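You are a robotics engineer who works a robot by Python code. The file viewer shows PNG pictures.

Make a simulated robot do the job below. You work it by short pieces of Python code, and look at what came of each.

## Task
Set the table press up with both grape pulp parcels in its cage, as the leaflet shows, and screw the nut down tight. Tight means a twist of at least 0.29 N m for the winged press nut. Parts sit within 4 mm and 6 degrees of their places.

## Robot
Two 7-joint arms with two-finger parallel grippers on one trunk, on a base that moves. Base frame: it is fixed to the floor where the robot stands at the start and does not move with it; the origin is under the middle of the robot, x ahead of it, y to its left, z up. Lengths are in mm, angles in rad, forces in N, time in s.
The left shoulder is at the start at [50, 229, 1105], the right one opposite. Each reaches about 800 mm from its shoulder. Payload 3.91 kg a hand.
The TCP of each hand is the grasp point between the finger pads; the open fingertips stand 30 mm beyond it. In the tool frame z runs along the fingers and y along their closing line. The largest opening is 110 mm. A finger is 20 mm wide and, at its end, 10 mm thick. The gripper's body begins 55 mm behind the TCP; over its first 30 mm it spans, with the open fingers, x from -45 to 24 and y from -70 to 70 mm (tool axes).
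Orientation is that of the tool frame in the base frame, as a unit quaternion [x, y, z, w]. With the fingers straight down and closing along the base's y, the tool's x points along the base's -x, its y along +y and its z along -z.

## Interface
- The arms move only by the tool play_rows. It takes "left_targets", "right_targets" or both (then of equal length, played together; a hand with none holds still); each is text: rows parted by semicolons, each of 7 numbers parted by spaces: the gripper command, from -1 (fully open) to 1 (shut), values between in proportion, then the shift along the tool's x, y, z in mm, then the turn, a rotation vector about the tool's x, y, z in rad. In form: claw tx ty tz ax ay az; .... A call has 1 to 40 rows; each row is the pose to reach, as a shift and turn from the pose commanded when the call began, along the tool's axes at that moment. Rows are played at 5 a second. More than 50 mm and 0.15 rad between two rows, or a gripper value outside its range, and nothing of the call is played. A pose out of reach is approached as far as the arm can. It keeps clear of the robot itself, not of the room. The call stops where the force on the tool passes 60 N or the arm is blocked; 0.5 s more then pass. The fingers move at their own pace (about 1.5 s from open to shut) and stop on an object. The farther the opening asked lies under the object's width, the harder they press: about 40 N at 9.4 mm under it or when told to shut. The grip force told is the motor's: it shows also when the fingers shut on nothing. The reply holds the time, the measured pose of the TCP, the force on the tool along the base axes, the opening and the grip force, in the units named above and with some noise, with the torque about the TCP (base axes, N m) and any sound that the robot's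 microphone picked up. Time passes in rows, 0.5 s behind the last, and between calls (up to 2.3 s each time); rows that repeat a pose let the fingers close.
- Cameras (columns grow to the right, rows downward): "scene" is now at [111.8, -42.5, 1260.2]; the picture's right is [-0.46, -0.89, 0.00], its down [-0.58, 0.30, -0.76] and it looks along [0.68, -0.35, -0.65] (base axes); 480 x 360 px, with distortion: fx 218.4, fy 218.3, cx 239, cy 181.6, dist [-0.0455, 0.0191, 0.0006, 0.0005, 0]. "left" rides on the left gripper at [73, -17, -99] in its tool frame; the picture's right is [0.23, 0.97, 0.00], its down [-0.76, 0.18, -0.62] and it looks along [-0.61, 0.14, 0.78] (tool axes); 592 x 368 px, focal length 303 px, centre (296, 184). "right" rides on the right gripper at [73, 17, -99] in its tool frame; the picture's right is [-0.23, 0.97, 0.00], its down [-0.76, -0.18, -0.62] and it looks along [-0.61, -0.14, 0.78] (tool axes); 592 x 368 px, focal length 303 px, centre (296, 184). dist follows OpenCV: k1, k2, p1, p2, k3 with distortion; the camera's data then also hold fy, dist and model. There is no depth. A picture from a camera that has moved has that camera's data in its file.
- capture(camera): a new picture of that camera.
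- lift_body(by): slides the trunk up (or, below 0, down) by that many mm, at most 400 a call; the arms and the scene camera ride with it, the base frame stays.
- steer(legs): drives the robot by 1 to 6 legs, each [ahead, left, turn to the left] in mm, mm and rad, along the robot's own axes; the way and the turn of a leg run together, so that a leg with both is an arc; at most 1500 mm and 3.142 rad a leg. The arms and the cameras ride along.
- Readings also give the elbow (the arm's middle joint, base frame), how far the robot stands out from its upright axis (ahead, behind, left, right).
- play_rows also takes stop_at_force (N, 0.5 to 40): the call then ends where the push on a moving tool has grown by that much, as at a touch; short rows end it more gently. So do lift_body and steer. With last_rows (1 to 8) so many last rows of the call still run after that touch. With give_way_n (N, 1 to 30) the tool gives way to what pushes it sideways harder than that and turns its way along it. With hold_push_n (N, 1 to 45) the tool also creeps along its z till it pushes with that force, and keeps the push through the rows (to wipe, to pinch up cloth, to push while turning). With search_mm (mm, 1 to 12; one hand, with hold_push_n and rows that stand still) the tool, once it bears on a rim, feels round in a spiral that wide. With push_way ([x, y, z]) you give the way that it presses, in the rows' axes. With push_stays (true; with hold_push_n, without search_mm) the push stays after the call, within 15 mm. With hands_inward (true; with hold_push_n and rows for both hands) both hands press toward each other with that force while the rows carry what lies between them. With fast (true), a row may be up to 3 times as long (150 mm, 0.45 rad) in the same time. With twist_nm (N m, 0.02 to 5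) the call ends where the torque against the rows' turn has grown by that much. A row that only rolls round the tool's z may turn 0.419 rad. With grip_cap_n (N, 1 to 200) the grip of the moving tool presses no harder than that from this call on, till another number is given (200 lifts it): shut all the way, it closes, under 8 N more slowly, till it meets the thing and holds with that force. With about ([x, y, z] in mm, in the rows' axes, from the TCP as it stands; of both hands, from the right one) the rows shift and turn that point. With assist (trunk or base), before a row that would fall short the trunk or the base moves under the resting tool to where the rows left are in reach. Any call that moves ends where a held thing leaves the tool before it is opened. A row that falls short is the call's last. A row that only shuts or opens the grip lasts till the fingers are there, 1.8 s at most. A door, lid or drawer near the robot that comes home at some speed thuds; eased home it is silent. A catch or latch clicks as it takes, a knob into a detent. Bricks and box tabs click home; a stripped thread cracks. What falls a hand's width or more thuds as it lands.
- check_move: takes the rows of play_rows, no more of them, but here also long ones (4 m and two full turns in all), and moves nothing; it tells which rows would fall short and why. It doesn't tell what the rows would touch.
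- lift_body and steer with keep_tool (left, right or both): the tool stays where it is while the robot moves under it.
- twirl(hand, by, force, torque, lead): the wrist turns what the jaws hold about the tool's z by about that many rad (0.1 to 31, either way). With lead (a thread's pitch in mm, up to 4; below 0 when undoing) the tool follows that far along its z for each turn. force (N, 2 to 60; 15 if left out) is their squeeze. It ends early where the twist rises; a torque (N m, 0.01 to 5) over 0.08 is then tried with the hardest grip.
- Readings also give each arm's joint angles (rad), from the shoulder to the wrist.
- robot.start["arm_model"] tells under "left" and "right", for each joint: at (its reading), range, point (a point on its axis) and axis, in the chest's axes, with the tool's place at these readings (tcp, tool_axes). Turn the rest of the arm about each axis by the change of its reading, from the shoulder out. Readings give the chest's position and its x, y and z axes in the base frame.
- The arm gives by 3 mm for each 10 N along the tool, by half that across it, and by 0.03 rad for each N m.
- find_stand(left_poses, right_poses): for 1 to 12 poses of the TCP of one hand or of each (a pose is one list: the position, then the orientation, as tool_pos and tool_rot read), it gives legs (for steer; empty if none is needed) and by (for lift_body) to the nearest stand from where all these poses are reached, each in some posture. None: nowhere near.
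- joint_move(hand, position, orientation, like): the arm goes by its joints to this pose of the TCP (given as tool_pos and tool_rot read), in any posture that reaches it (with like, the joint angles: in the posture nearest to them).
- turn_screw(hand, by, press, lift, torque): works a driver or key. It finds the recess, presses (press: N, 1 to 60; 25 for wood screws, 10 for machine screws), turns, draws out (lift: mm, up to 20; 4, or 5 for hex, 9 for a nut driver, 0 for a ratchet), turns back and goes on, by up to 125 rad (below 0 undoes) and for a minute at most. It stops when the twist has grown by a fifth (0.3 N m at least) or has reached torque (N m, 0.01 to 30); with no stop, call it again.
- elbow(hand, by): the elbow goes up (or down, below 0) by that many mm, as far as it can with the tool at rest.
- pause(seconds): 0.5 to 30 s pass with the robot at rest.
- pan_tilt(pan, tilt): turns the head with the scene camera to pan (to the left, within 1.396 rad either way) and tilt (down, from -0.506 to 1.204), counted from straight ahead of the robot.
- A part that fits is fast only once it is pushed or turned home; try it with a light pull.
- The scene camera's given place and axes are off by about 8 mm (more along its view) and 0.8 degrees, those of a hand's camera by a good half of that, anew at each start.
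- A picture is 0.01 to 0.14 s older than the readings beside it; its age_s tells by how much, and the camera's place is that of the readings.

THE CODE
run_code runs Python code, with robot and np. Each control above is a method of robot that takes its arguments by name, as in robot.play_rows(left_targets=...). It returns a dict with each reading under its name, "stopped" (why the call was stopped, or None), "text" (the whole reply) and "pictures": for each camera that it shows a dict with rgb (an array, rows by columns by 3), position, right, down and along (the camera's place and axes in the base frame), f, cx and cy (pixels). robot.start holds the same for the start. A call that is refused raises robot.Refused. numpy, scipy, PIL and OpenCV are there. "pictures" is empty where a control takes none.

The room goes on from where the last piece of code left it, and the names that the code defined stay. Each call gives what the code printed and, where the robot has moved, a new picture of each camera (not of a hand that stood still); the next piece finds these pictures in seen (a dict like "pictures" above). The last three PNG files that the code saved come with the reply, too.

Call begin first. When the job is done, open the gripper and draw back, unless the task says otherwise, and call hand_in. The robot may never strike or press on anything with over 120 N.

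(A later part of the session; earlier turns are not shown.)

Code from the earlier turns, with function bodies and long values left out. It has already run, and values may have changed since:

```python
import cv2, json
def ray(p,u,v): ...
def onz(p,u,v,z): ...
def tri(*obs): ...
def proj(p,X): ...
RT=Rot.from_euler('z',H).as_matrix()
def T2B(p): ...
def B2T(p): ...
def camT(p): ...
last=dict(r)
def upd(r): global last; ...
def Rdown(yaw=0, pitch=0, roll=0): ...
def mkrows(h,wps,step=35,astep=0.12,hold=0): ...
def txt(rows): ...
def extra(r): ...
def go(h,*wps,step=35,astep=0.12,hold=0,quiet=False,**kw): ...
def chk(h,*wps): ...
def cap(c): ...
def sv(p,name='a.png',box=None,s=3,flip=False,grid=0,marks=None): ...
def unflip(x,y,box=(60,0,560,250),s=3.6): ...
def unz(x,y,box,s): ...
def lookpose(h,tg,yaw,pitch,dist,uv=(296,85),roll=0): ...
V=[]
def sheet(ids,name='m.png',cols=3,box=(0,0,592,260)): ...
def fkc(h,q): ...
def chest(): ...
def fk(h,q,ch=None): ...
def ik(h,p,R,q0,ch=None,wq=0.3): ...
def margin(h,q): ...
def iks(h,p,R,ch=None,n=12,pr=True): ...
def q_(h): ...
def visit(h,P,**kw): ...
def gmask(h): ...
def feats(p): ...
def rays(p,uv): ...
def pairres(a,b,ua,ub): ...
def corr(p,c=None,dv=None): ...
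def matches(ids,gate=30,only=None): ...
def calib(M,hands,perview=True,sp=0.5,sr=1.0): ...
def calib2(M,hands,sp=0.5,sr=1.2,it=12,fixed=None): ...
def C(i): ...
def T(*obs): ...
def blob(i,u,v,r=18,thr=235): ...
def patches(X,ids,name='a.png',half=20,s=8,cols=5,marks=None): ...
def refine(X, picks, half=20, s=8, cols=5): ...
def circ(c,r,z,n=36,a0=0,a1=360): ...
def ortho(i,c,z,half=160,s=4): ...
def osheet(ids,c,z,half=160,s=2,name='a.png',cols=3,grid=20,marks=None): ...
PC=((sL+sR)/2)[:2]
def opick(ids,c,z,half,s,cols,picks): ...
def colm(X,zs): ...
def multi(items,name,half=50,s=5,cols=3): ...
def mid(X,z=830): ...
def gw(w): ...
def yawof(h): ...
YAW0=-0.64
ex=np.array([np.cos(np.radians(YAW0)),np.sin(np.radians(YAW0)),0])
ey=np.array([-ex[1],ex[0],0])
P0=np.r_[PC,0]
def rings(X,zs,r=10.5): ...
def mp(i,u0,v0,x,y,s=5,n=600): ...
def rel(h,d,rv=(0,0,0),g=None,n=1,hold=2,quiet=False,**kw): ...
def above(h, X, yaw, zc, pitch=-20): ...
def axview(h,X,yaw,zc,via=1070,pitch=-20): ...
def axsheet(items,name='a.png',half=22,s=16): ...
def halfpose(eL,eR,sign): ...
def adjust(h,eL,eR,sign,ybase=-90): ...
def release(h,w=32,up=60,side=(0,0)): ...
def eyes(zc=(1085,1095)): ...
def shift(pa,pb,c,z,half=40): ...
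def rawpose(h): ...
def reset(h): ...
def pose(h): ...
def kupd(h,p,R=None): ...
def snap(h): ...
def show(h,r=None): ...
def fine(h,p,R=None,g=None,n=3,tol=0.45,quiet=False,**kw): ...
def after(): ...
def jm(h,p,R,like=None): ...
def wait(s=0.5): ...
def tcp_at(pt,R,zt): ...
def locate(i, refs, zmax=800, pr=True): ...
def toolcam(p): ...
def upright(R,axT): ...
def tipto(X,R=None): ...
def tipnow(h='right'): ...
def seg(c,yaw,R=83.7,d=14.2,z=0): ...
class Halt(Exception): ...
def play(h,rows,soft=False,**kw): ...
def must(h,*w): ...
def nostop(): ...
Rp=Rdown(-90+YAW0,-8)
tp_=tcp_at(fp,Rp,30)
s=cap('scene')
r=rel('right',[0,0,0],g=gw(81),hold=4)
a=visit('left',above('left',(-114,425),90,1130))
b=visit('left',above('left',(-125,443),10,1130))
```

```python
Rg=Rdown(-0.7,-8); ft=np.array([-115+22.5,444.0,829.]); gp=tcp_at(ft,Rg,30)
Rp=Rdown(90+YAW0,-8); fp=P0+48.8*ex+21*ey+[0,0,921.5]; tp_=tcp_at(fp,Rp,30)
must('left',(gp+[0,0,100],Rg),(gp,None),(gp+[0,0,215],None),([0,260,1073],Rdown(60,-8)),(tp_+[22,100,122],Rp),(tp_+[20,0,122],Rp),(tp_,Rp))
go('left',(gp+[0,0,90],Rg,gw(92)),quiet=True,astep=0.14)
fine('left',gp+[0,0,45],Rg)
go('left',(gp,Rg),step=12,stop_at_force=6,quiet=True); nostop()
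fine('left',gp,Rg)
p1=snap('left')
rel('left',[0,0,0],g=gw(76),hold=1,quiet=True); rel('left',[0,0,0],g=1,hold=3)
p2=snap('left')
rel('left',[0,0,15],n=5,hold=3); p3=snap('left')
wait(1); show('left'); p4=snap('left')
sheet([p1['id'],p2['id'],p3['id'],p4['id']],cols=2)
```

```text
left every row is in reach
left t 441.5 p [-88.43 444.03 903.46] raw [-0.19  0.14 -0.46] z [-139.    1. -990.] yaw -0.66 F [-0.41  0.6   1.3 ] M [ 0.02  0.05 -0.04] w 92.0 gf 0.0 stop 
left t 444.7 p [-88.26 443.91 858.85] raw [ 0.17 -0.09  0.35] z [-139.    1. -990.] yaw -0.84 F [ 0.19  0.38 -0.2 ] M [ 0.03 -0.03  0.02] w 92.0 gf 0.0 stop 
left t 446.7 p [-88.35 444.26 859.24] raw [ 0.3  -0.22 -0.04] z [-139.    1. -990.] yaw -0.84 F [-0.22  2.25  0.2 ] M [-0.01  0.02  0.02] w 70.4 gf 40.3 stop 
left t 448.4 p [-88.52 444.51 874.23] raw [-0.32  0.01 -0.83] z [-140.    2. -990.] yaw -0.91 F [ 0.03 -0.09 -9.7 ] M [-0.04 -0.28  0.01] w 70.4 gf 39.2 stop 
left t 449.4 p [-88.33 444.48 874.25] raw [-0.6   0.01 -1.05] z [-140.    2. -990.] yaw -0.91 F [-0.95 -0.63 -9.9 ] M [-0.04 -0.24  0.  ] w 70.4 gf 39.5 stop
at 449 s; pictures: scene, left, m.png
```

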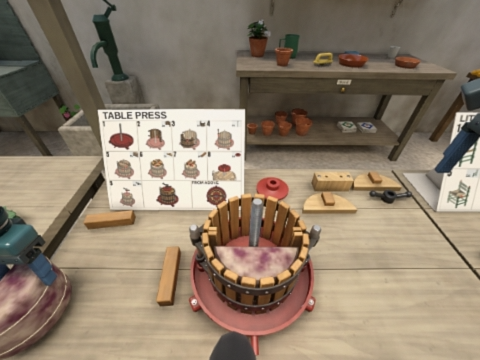

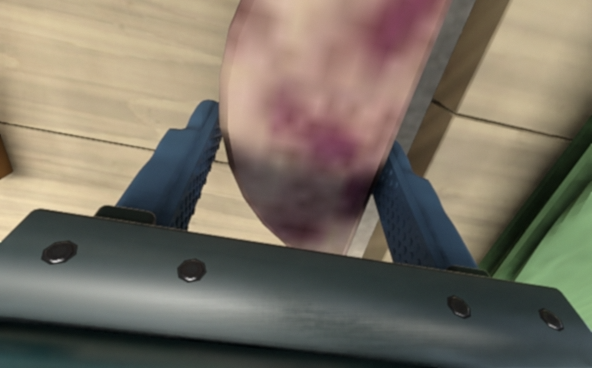

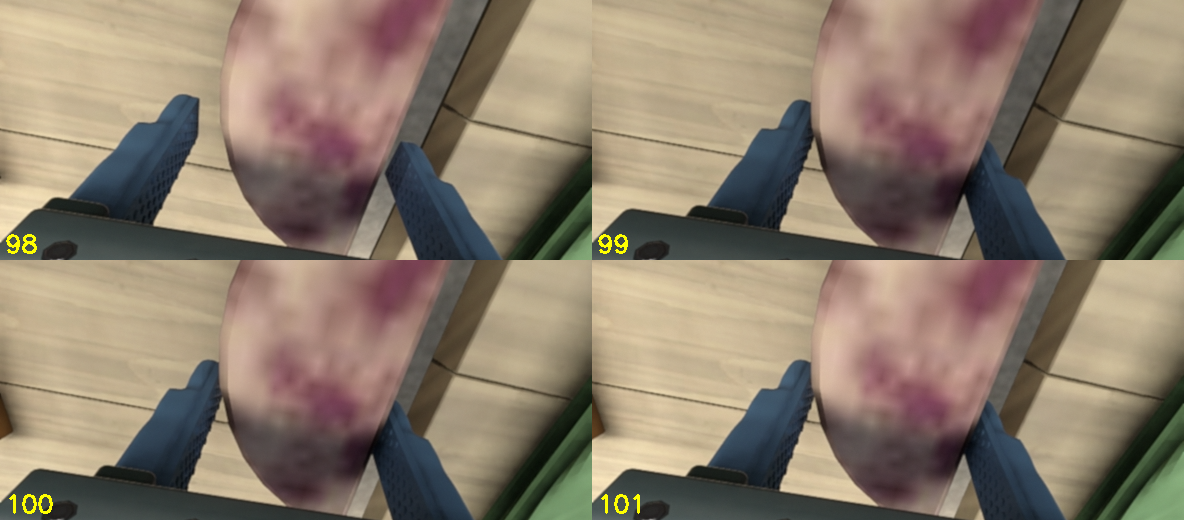

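```python
go('left',(gp+[0,0,215],Rg),step=20,quiet=True)
go('left',([0,260,1073],Rdown(60,-8)),(tp_+[22,100,122],Rp),(tp_+[20,0,122],Rp),(tp_+[0,0,122],Rp),step=20,astep=0.07,quiet=True)
fine('left',tp_+[0,0,103],Rp)
p=snap('left')
sv(p,'a.png',(0,0,592,260),3,marks=proj(corr(p),np.vstack([circ(PC,88.7,918,60),seg(PC,YAW0,84.3,13.5,p['tp'][2]-4.4-8)])))
go('left',(tp_+[0,0,65],Rp),step=5,stop_at_force=7); nostop()
go('left',(tp_+[0,0,25],Rp),step=6,stop_at_force=7); nostop()
go('left',(tp_+[0,0,0],Rp),step=4,stop_at_force=7,hold=1)
```

```text
left t 459.7 p [  16.95   33.43 1054.1 ] raw [-0.13 -0.25 -0.1 ] z [  -1. -140. -990.] yaw 89.42 F [ 1.11  0.16 -9.9 ] M [ 0.28 -0.04 -0.02] w 70.4 gf 39.8 stop 
left t 461.7 p [  16.33   33.72 1016.43] raw [-1.28  0.03  0.37] z [  -1. -140. -990.] yaw 89.34 F [-1.04  1.55 -9.2 ] M [ 0.29 -0.06  0.03] w 70.4 gf 39.5 stop 
  >> left joints allow a turn about the tool's z of: [2.793, -3.84]
  >> stops so far: 1
left t 463.7 p [ 17.12  33.34 976.63] raw [ 0.05 -0.58  0.67] z [  -1. -140. -990.] yaw 89.34 F [ 0.51  0.06 -9.8 ] M [ 0.27 -0.07  0.02] w 70.4 gf 39.6 stop 
  >> left joints allow a turn about the tool's z of: [2.793, -3.84]
  >> stops so far: 1
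left t 465.5 p [ 17.35  34.51 951.86] raw [0.45 1.41 1.14] z [  -1. -140. -990.] yaw 89.40 F [ -0.32   0.   -10.5 ] M [ 0.28 -0.06  0.01] w 70.4 gf 40.1 stop 
  >> left joints allow a turn about the tool's z of: [2.793, -3.84]
  >> stops so far: 1
at 466 s; pictures: scene, left, a.png
```

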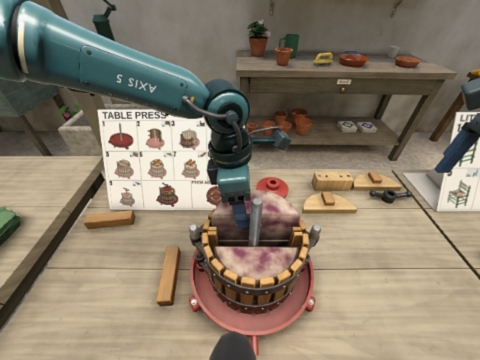

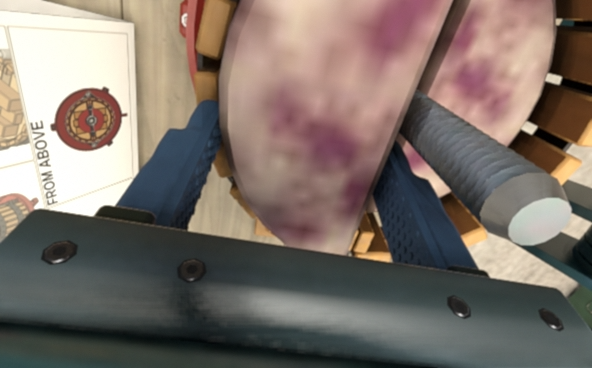

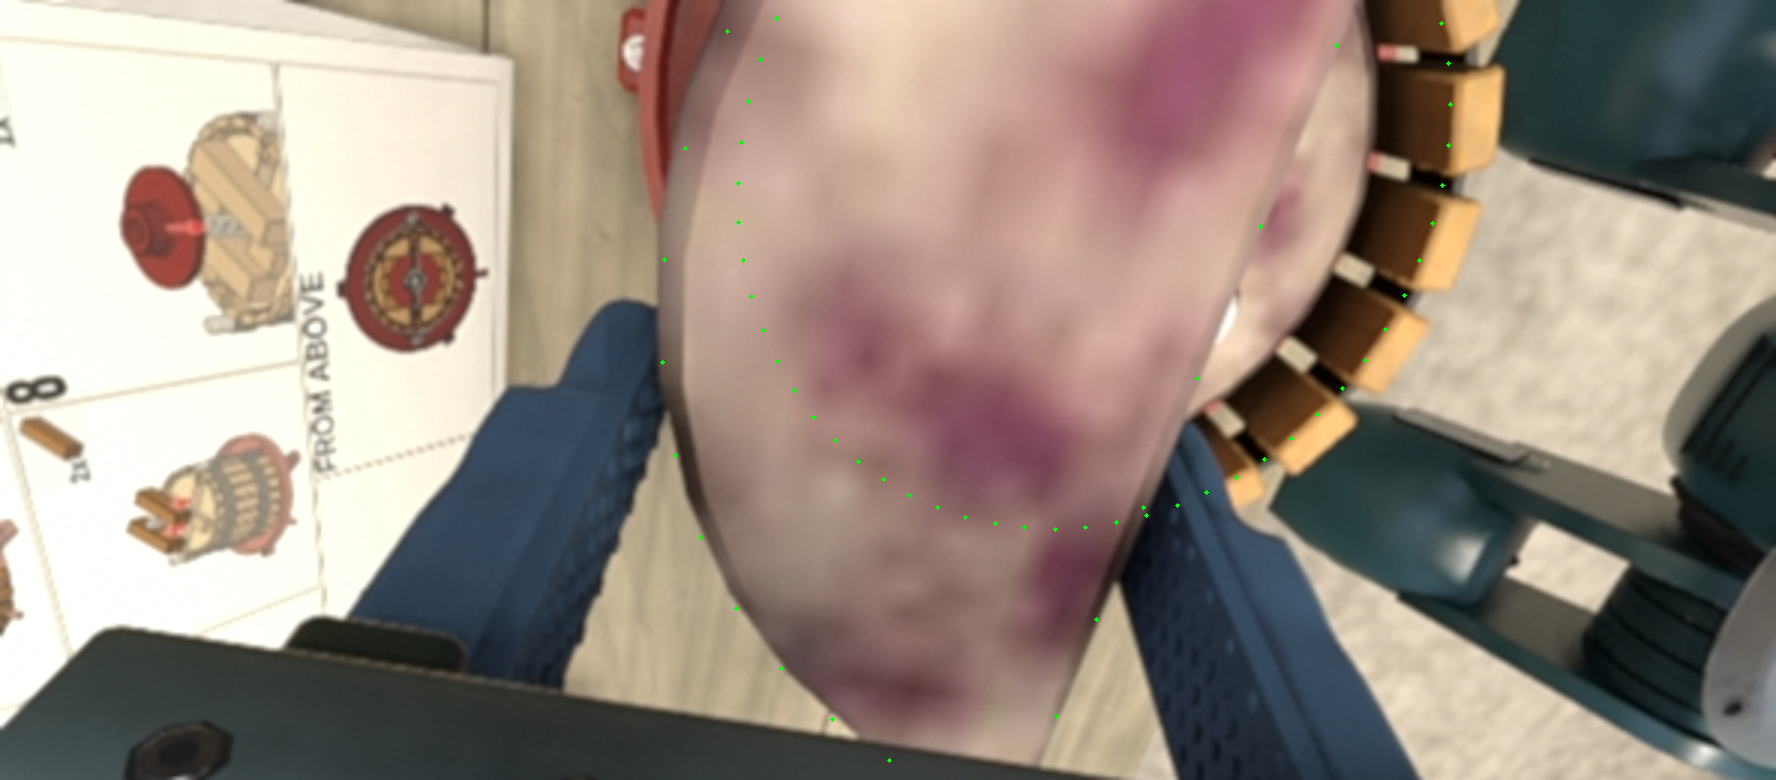

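```python
r=rel('left',[0,0,0],g=gw(81),hold=4); extra(r)
rel('left',[0,12,100],n=5,hold=0,quiet=True)
go('left',([-40,340,1070],Rdown(90,0),-1),quiet=True)
def topviews(z,marks=None,name='b.png',half=110,zc=1200,offs=((0,22,-90),(-25,0,-180))):
    ids=[]
    for dx,dy,yw in offs: ids.append(visit('right',above('right',PC+[dx,dy],yw,zc,-26))['id'])
    osheet(ids,PC,z,half,440/half,name,2,20,marks=marks); return ids
mk=np.vstack([seg(PC,YAW0,84.3,13.5),seg(PC,180+YAW0,84.3,13.5)])
ids=topviews(879,mk)
```

```text
left t 467.6 p [ 17.35  34.51 951.86] raw [0.71 1.92 1.04] z [  -1. -140. -990.] yaw 89.40 F [-0.13  0.7   1.8 ] M [ 0.03 -0.   -0.03] w 80.5 gf 0.0 stop 
  >> left joints allow a turn about the tool's z of: [2.793, -3.84]
  >> stops so far: 1
103 [ -51.62   10.12 1081.12] 2.3
104 [ -78.67   29.96 1082.08] 1.5
at 477 s; pictures: scene, right, left, b.png
```

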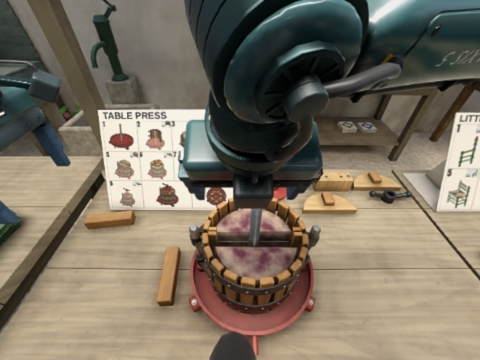

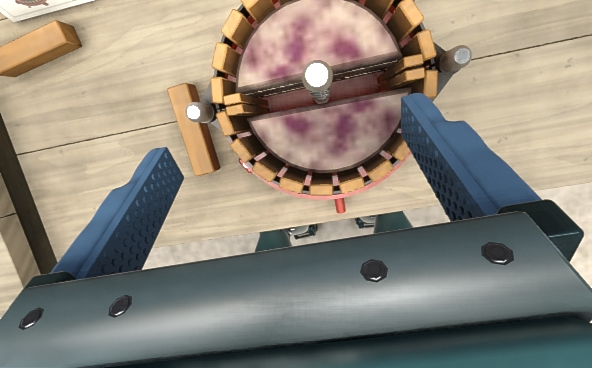

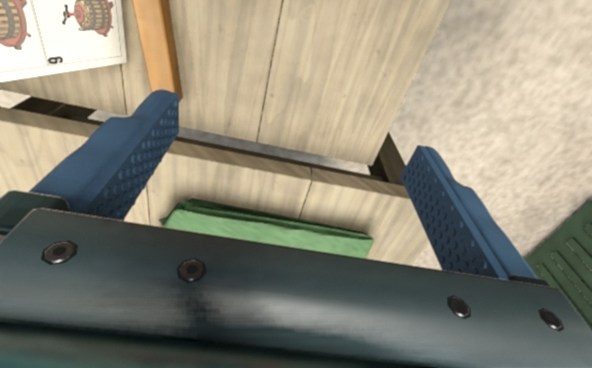

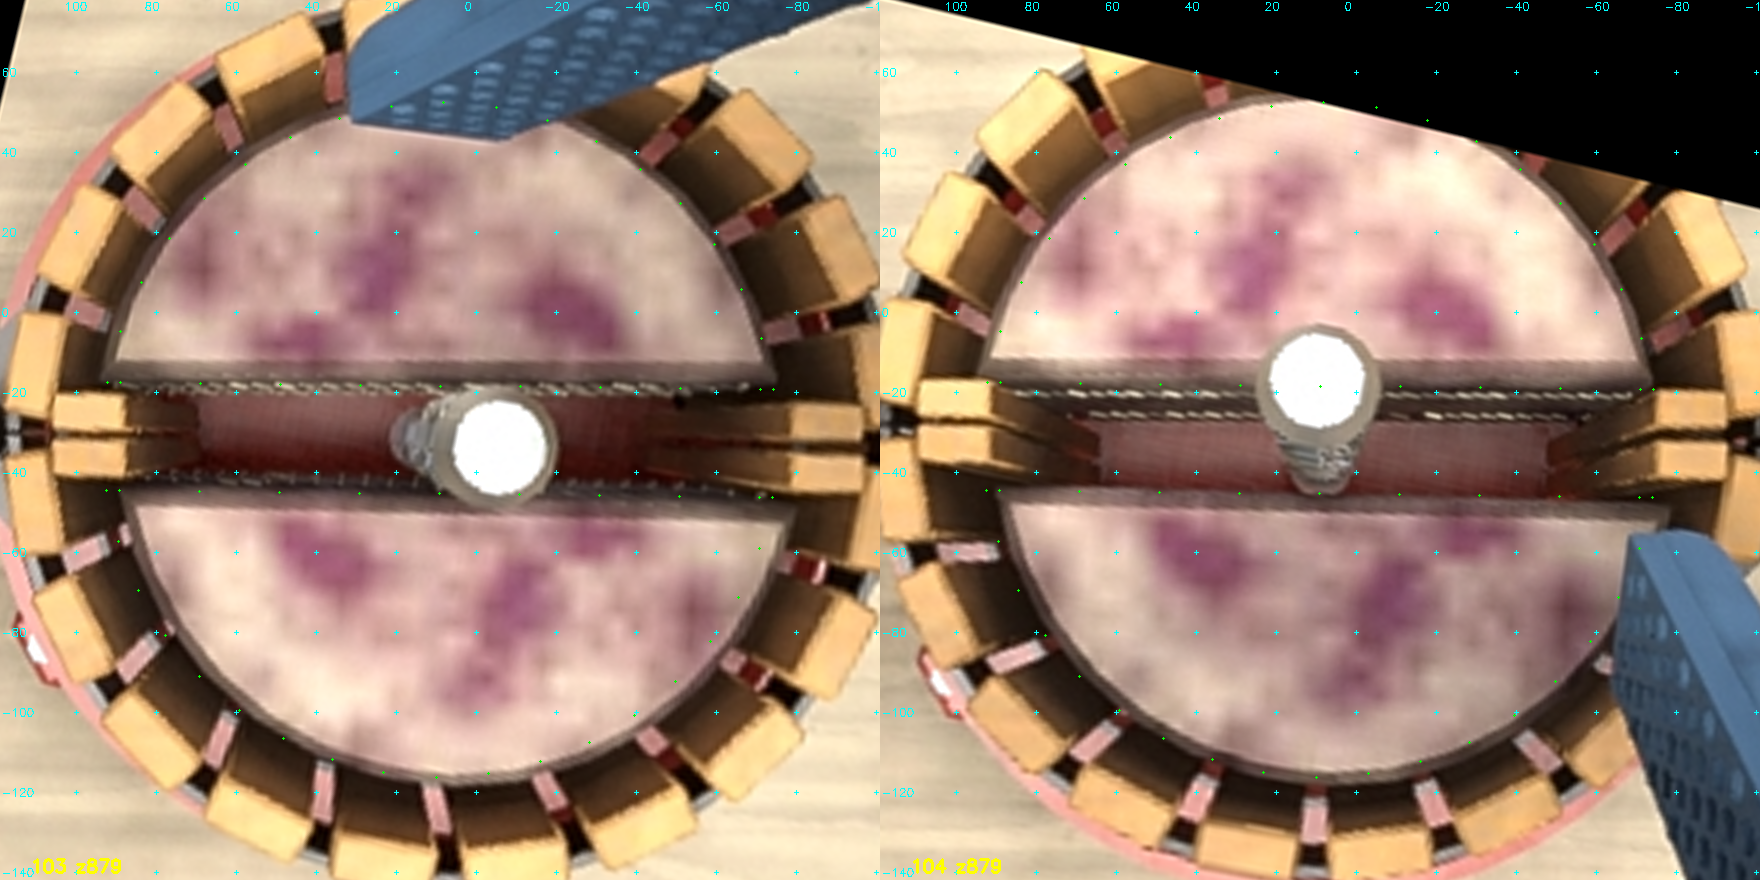

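```python
Rn=Rdown(-90+YAW0,-22); cp=P0-42*ex-35*ey
tn=lambda z: tcp_at(cp+[0,0,z],Rn,30)
must('right',(tn(1045),Rn),(tn(880),Rn))
go('right',(tn(1045),Rn,1),quiet=True,astep=0.14)
go('right',(tn(960),Rn),step=20,quiet=True,hold=2)
go('right',(tn(905),Rn),step=6,stop_at_force=6,quiet=True); nostop()
pa=snap('right')
go('right',(tn(880),Rn),step=2,stop_at_force=6)
print(pose('right')[0]+pose('right')[1][:,2]*30)
pb=snap('right')
```

```text
right every row is in reach
right t 485.9 p [-73.27 -36.71 921.7 ] raw [0. 0. 0.] z [   6.  375. -927.] yaw -90.68 F [-0.35 -0.22  0.1 ] M [-0.02  0.03  0.01] w 0.2 gf 31.0 stop stopped in row 8 (right hand): the force on the tool changed by as muc
  >> right joints allow a turn about the tool's z of: [3.142, -2.793]
  >> stops so far: 1
  >> stopped in row 8 (right hand): the force on the tool changed by as much as was asked; the commanded pose now lies on the row's line, as far along as the tool got
[-73.08 -25.47 893.89]
at 486 s; pictures: scene, right
```

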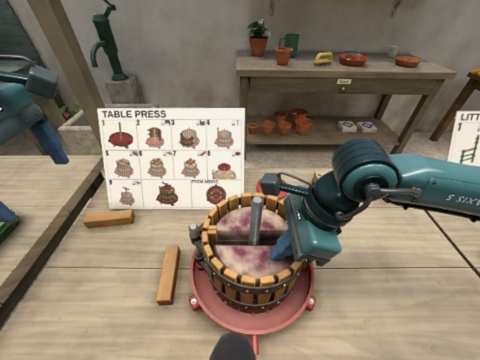

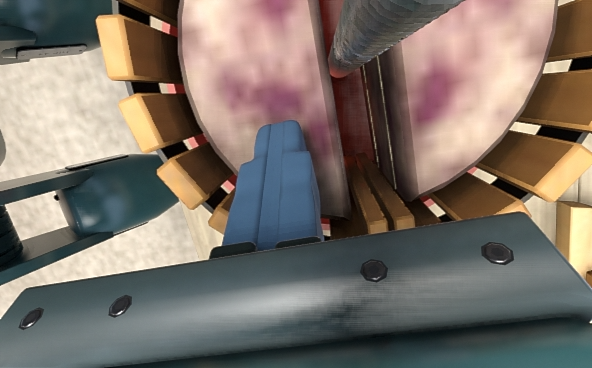

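```python
def pshift(pa,pb,c=(-80,30),z=888): 
    return shift(pa,pb,c,z,22)-shift(pa,pb,(15,30),z,22)
rel('right',[0,0,-4],n=2,hold=2)
F=lambda h: RT.T@np.array(last[h+'_ft_force'])
if F('right')[2]<14: rel('right',[0,0,-(18-F('right')[2])*0.28],n=2,hold=2)
pc=snap('right')
rel('right',[0,4,0],n=4,hold=2); pd=snap('right')
osheet([pc['id'],pd['id']],PC,880,100,4.4,'b.png',2,20,marks=mk)
print(pshift(pc,pd))
```

```text
right t 486.8 p [-73.53 -37.   919.11] raw [0.29 0.51 2.49] z [   5.  373. -928.] yaw -90.63 F [-1.18 -3.44  9.4 ] M [-0.08  0.04  0.01] w 0.2 gf 30.7 stop 
right t 487.7 p [-73.42 -36.9  918.24] raw [0.24 0.22 3.36] z [   4.  373. -928.] yaw -90.61 F [-2.09 -0.69 16.7 ] M [-0.01  0.08 -0.03] w 0.2 gf 31.1 stop 
right t 489.0 p [-73.18 -33.82 919.75] raw [-0.15 -2.38  1.85] z [   5.  369. -929.] yaw -90.62 F [ -0.21 -10.18  16.5 ] M [-0.33 -0.02  0.01] w 0.2 gf 31.3 stop 
[-1.86 -1.25]
at 489 s; pictures: scene, b.png
```

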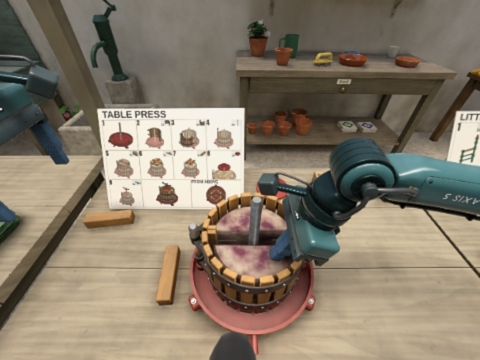

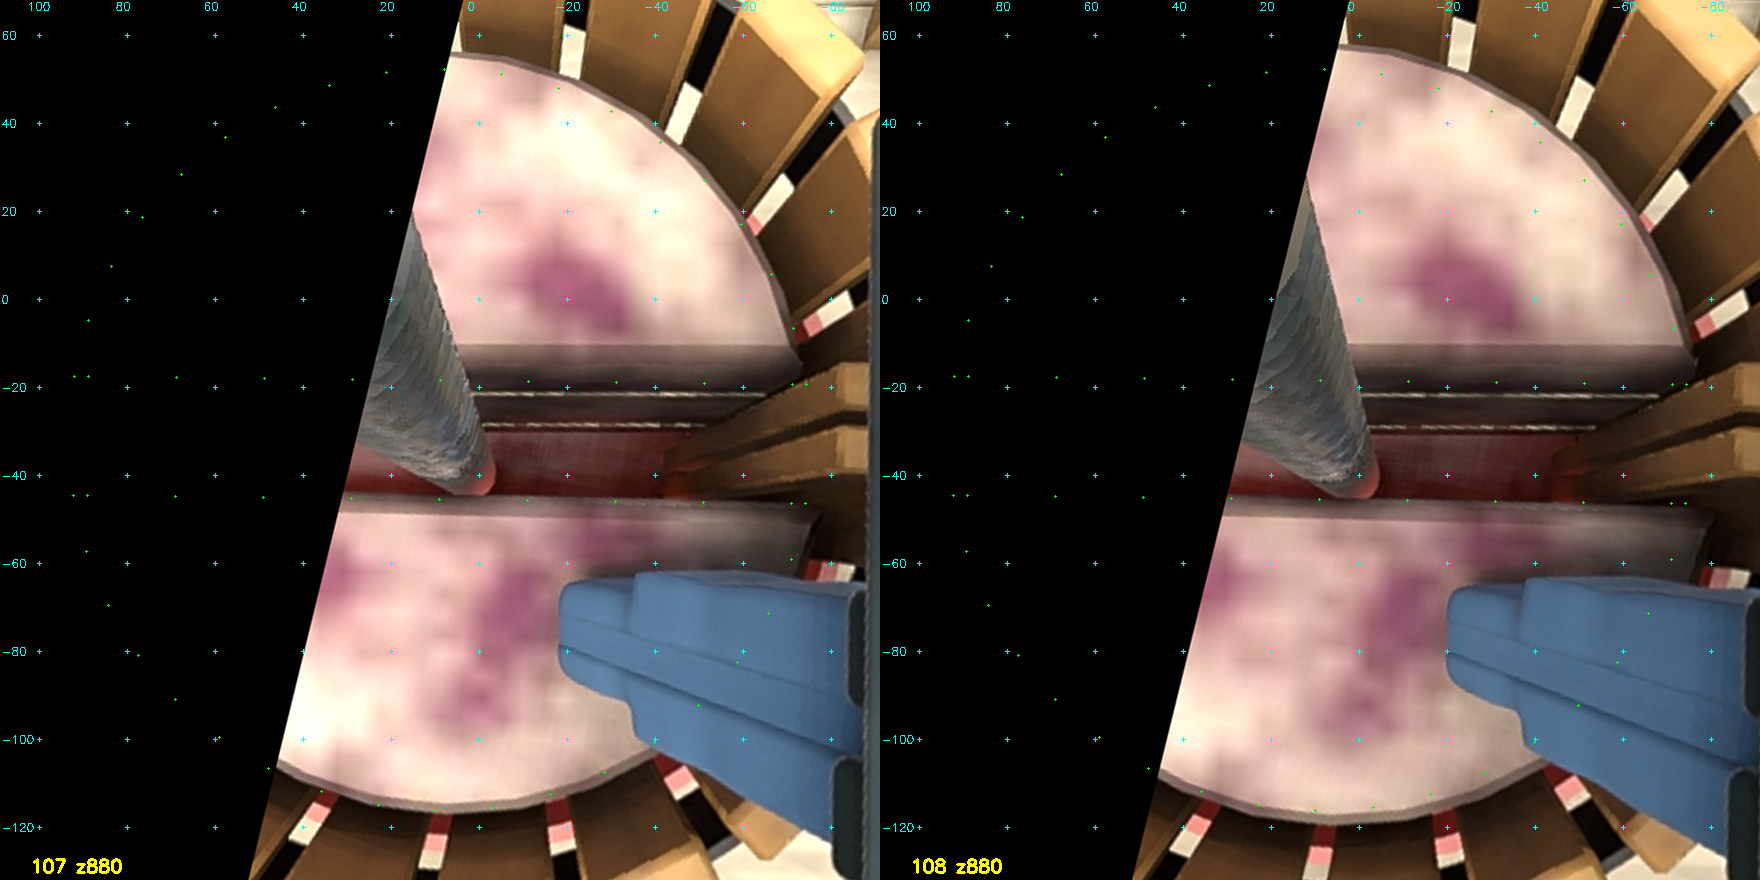

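```python
def rawshift(pa,pb,box):
    A=cv2.cvtColor(pa['rgb'],cv2.COLOR_RGB2GRAY).astype(np.float32);B=cv2.cvtColor(pb['rgb'],cv2.COLOR_RGB2GRAY).astype(np.float32)
    x0,y0,x1,y1=box; t=cv2.resize(A[y0:y1,x0:x1],None,fx=4,fy=4,interpolation=cv2.INTER_CUBIC); m=16
    S=cv2.resize(B[max(0,y0-m):y1+m,x0-m:x1+m],None,fx=4,fy=4,interpolation=cv2.INTER_CUBIC)
    r=cv2.matchTemplate(S,t,cv2.TM_CCOEFF_NORMED); _,v,_,(x,y)=cv2.minMaxLoc(r)
    u0,v0=(x0+x1)/2,(y0+y1)/2; d=np.array([x/4-m,y/4-(y0-max(0,y0-m))])
    c=corr(pa); return (onz(c,u0+d[0],v0+d[1],888)-onz(c,u0,v0,888))[:2]
def relsh(pa,pb):
    f=rawshift(pa,pb,(205,45,300,112)); r=rawshift(pa,pb,(410,50,480,130)); print('front',f,'rear',r,'rel',f-r); return f-r
relsh(pc,pd)
rel('right',[0,3,0],n=3,hold=2); pe=snap('right'); relsh(pc,pe)
```

```text
front [-0.23  0.05] rear [0.02 0.22] rel [-0.25 -0.16]
right t 490.1 p [-74.24 -34.01 923.06] raw [0.15 0.08 0.24] z [   4.  364. -931.] yaw -90.58 F [ -2.24 -12.33  17.7 ] M [-0.34  0.11 -0.01] w 0.2 gf 31.3 stop 
front [ 0.06 -0.69] rear [ 0.3  -2.95] rel [-0.24  2.26]
at 490 s; pictures: scene, right
```

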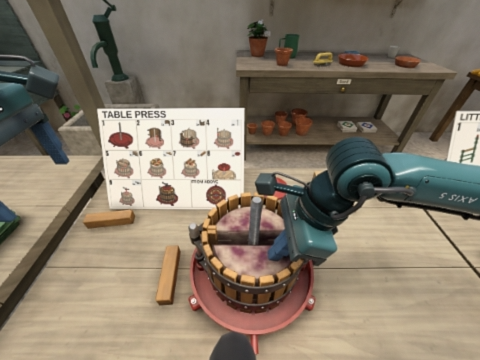

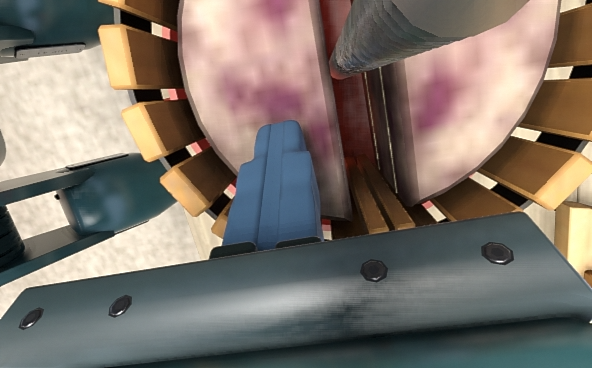

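```python
rel('right',[0,1.8,0],n=2,hold=2); pf=snap('right'); relsh(pc,pf)
rel('right',[0,-3,2],n=2,hold=0,quiet=True); rel('right',[0,-2,12],n=3,hold=0,quiet=True); reset('right')
rel('right',[0,-20,130],n=6,hold=0,quiet=True); reset('right')
go('right',(None,None,-1),quiet=True)
ids=topviews(879,mk)
```

```text
right t 491.0 p [-74.22 -32.3  922.68] raw [-0.24 -0.49 -0.08] z [   4.  362. -932.] yaw -90.57 F [ -1.89 -11.48  14.5 ] M [-0.34  0.05  0.  ] w 0.2 gf 31.0 stop 
front [ 0.09 -1.04] rear [ 0.14 -4.93] rel [-0.05  3.89]
111 [ -54.37   11.25 1082.86] 1.5
112 [ -79.34   29.84 1081.59] 2.1
at 500 s; pictures: scene, right, b.png
```

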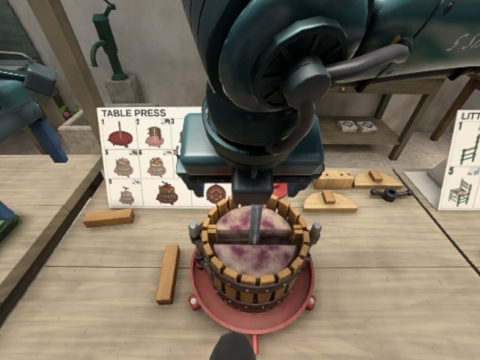

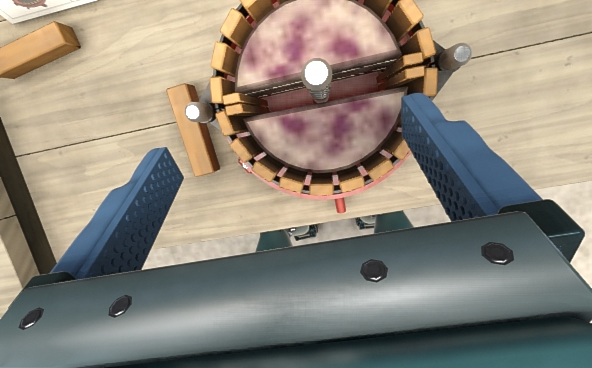

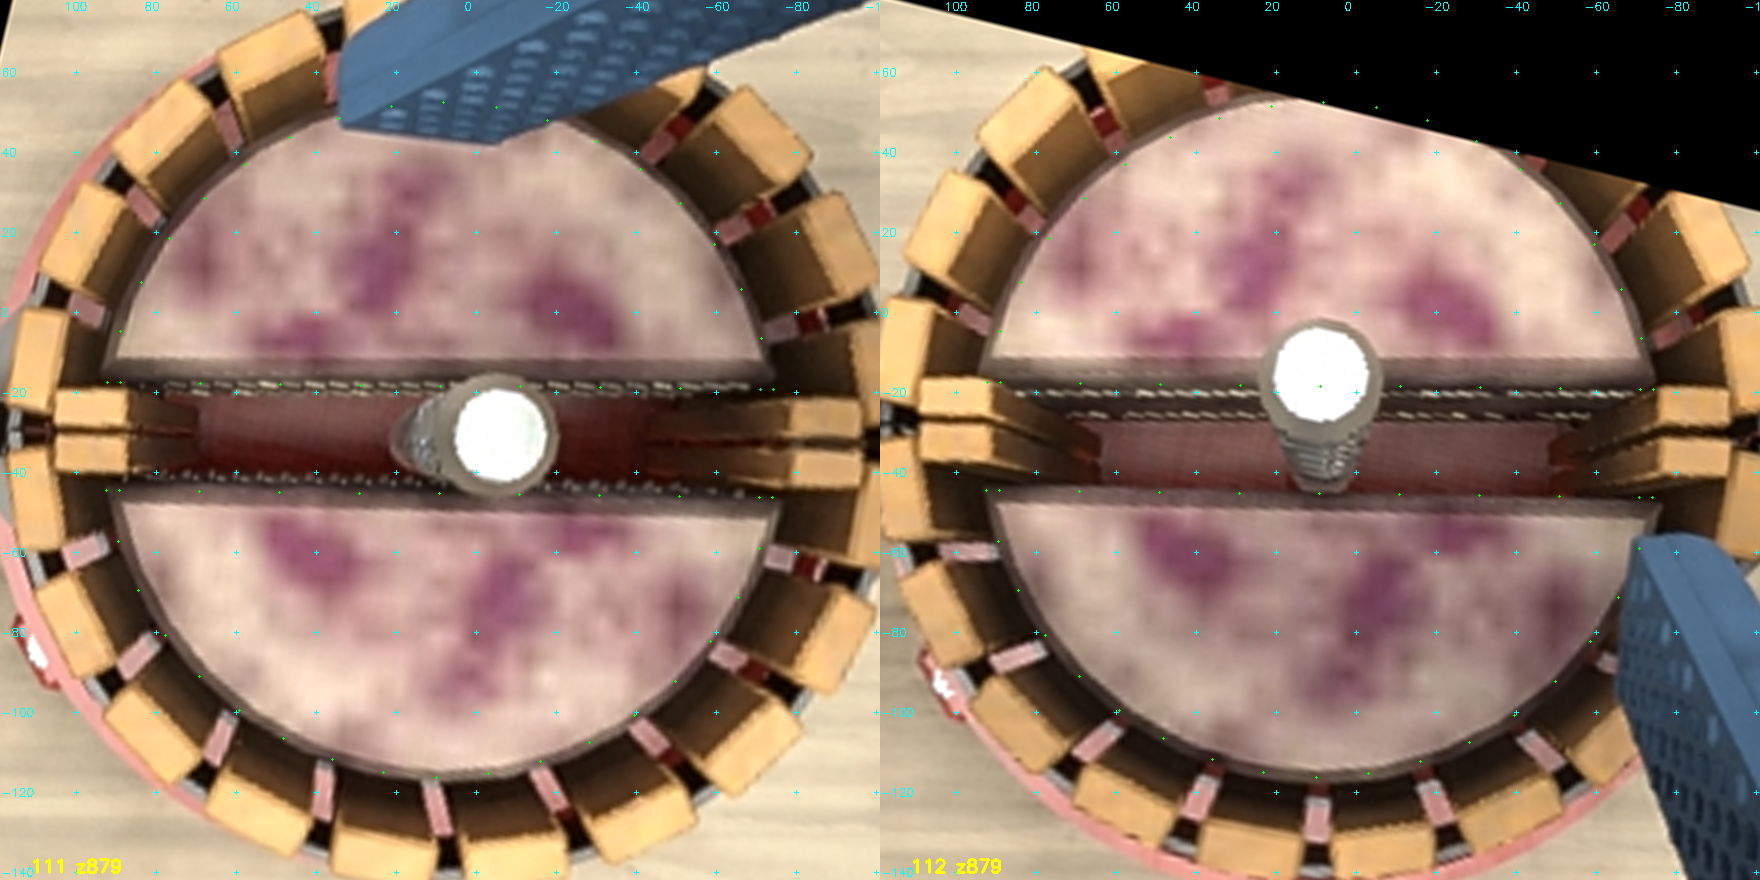

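```python
go('right',([30,-150,1080],Rdown(-130,0)),([130,-250,1000],Rdown(-90,0)),quiet=True,astep=0.14)
r=upd(robot.steer(legs=[[0,-150,0]])); extra(r); after(); print(B2T(last['chest position']))
n0=len(V)
visit('right',above('right',(190,-235),-90,1010,-15))
visit('right',lookpose('right',[190,-235,760],-10,15,240))
visit('right',lookpose('right',[270,-430,760],-10,15,240))
visit('right',lookpose('right',[250,-430,760],-80,0,260))
sheet(range(n0,len(V)),cols=2)
```

```text
>> stops so far: 1
[-408.73 -108.79 1124.  ]
113 [ 165.74 -276.01  898.02] 3.0
114 [ 151.54 -227.02  879.19] 2.0
115 [ 228.12 -422.25  880.02] 2.6
  >> right hand out of reach, approached as far as the arm can: row 9 (row 9: the arm is stretched; short by 4.0 mm and 0.122 rad)
  >> right joints allow a turn about the tool's z of: [4.887, -1.047]
  >> stops so far: 1
right t 514.2 p [ 249.29 -413.05  901.1 ] raw [0. 0. 0.] z [   20.   -17. -1000.] yaw -73.28 F [ 0.47 -0.16  0.8 ] M [-0.03  0.01 -0.04] w 109.8 gf 0.2 stop 
Traceback (most recent call last):
  File "code95", line 8, in <module>
    visit('right',lookpose('right',[250,-430,760],-80,0,260))
    ~~~~~^^^^^^^^^^^^^^^^^^^^^^^^^^^^^^^^^^^^^^^^^^^^^^^^^^^^
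  File "code18", line 4, in visit
    go(h,P,hold=2,astep=0.14,quiet=True,**kw);
    ~~^^^^^^^^^^^^^^^^^^^^^^^^^^^^^^^^^^^^^^^
  File "code5", line 52, in go
    r=play(h,rows,**kw)
  File "code82", line 6, in play
    if 'out of reach' in r['text'] and not soft: extra(r); show(h); raise Halt('out of reach')
                                                                    ^^^^^^^^^^^^^^^^^^^^^^^^^^
Halt: out of reach
at 514 s; pictures: scene, right, left
```

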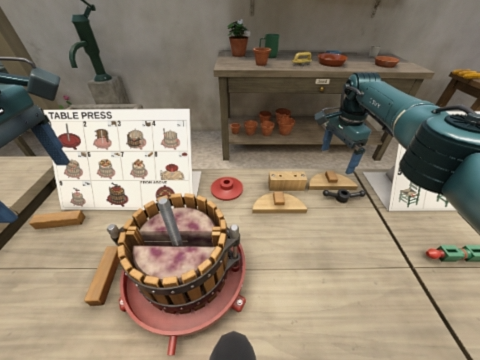

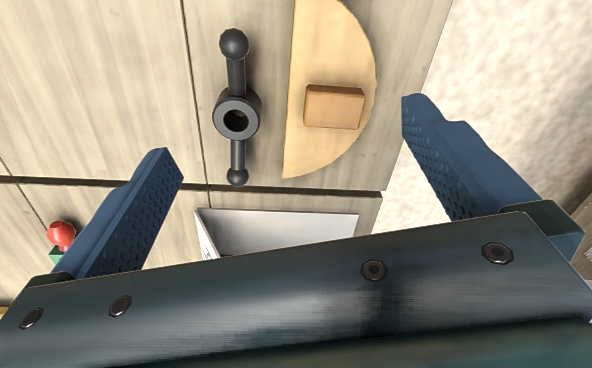

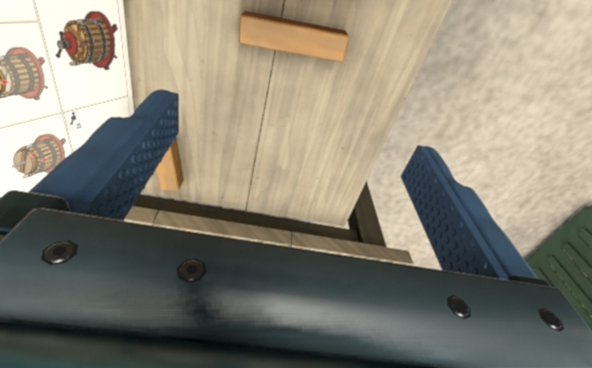

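```python
wait(0.5); reset('right'); snap('right')
osheet([113,114,69,113,114,69],(185,-235),[754,754,754,772,772,772],95,3,'a.png',3,20)
osheet([115,116,9,115,116,9],(255,-435),[754,754,754,772,772,772],95,3,'b.png',3,20)
```

```text
at 515 s; pictures: scene, a.png, b.png
```

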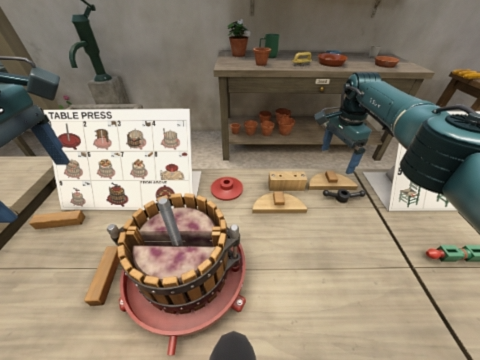

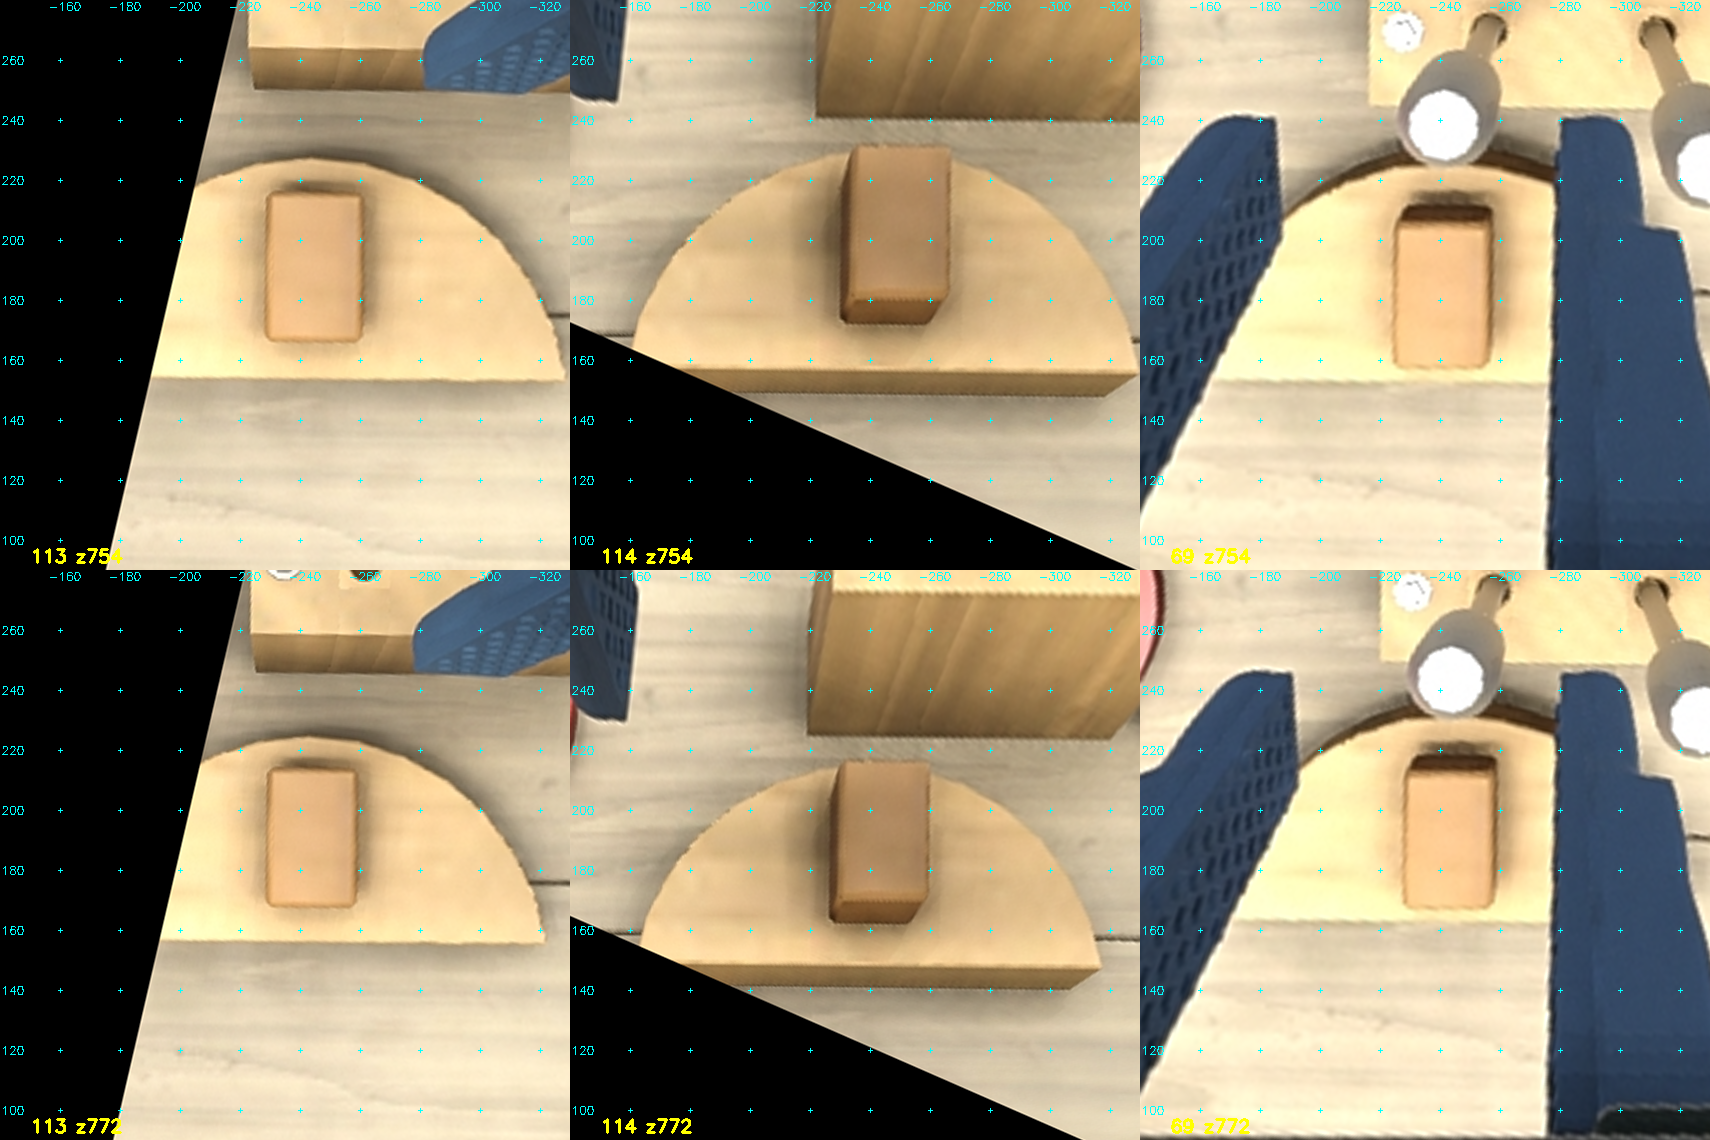

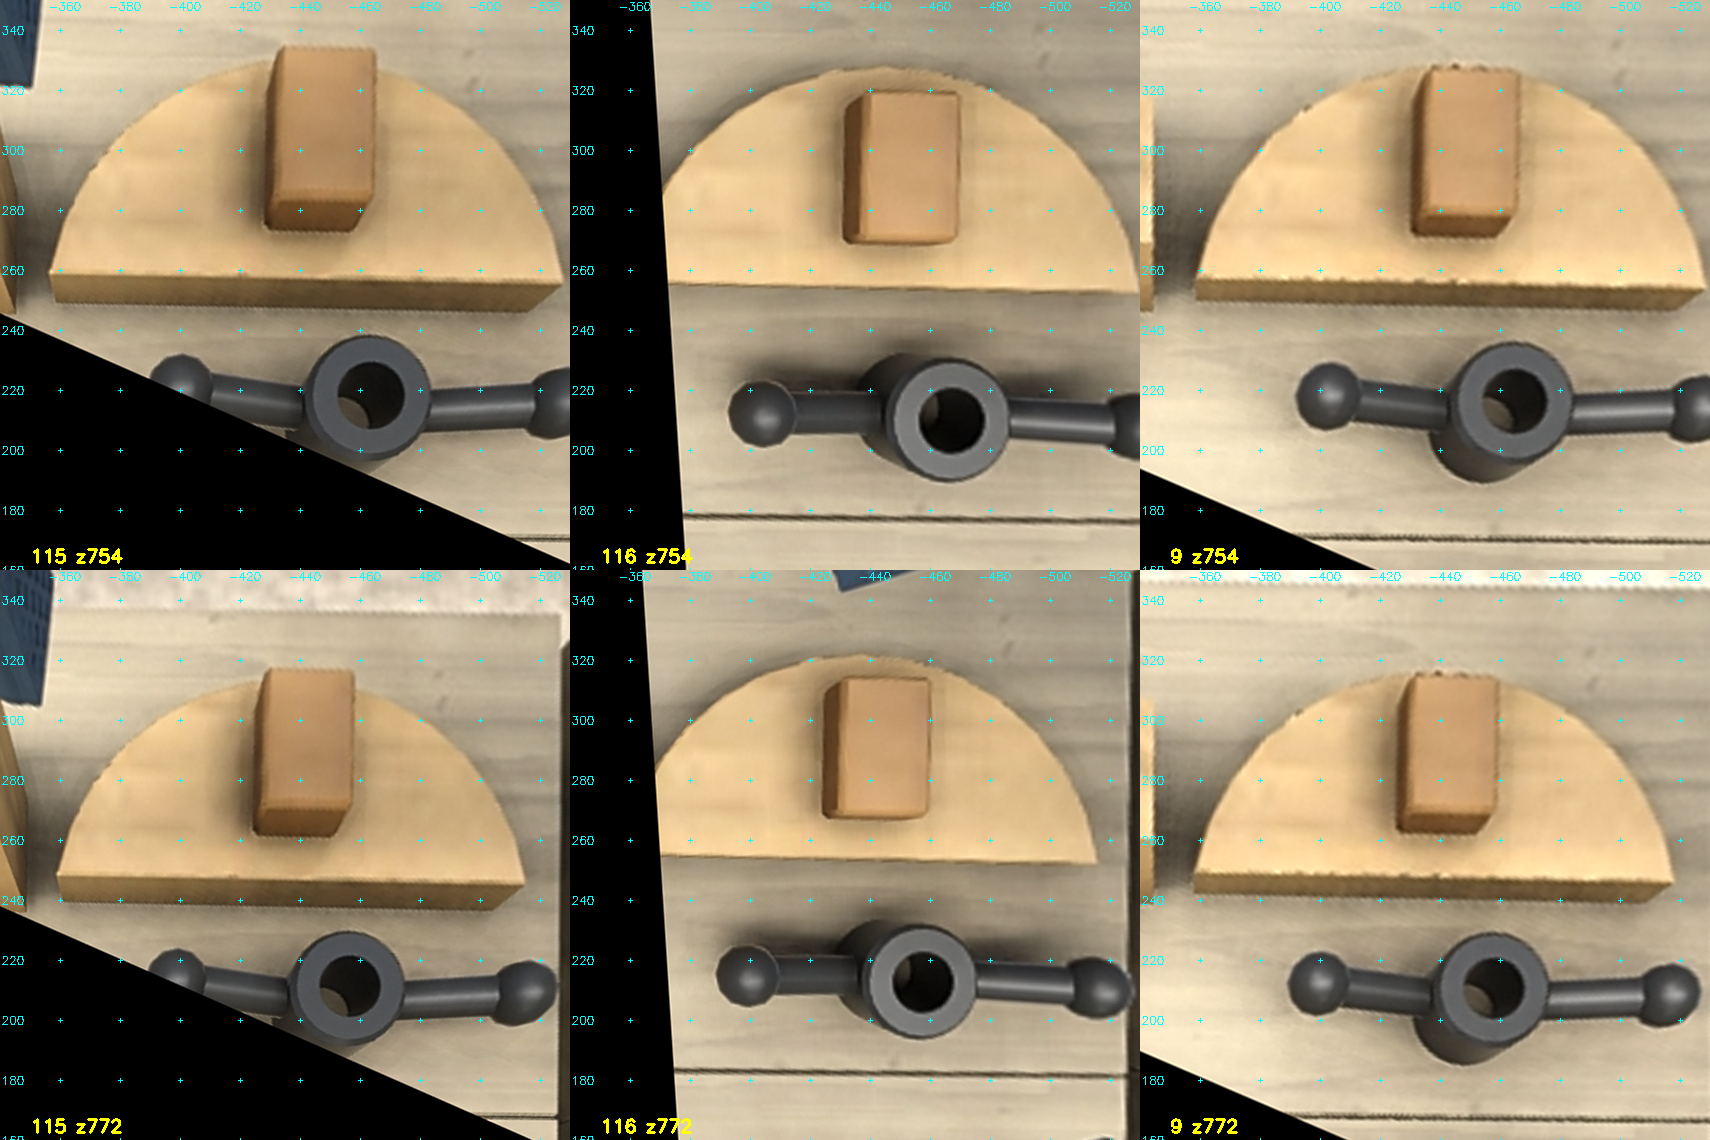

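```python
Rg=Rdown(-0.3); gp=np.array([191,-243.7,788.5])
Rp=Rdown(YAW0); tp_=P0+48.5*ex+[0,0,937]
w=[([200,-330,930],Rdown(-30),gw(52)),(gp+[0,0,80],Rg)]
must('right',*w,(gp,None),(gp+[0,0,210],None),(tp_+[40,-100,70],Rp),(tp_+[20,0,70],Rp),(tp_,Rp))
go('right',*w,quiet=True)
fine('right',gp+[0,0,40],Rg)
p=snap('right'); osheet([p['id']],(191,-244),774,50,6,'a.png',1,10,marks=[[191+a,-243.7+b,0] for a in(-23,23) for b in(-15,15)])
go('right',(gp,Rg),step=10,stop_at_force=6,quiet=True); nostop()
fine('right',gp,Rg)
p1=snap('right')
rel('right',[0,0,0],g=gw(36),hold=1,quiet=True); rel('right',[0,0,0],g=1,hold=3)
p2=snap('right'); gpb=pose('right')
rel('right',[0,0,25],n=3,hold=2); p3=snap('right')
sheet([p1['id'],p2['id'],p3['id']],cols=3)
```

```text
right every row is in reach
right t 519.4 p [ 191.08 -243.27  828.5 ] raw [ 0.17  0.93 -0.  ] z [    1.     1. -1000.] yaw -0.20 F [0.38 0.13 1.1 ] M [-0.03  0.01 -0.04] w 51.7 gf 0.0 stop 
right t 522.9 p [ 190.97 -243.57  788.89] raw [-0.08  0.37  1.11] z [    0.    -0. -1000.] yaw -0.38 F [1.55 0.09 1.5 ] M [-0.06 -0.07  0.03] w 51.7 gf 0.0 stop 
right t 525.1 p [ 190.73 -243.58  789.17] raw [-0.5   0.16  1.23] z [    0.    -0. -1000.] yaw -0.38 F [-0.1  -0.35  3.9 ] M [-0.05  0.02 -0.06] w 29.3 gf 40.3 stop 
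right t 526.2 p [ 190.48 -243.7   814.24] raw [-0.07 -0.29 -0.34] z [    0.    -0. -1000.] yaw -0.43 F [ 0.48  0.47 -0.8 ] M [ 0.04 -0.04  0.02] w 29.3 gf 39.9 stop
at 526 s; pictures: scene, right, a.png, m.png
```

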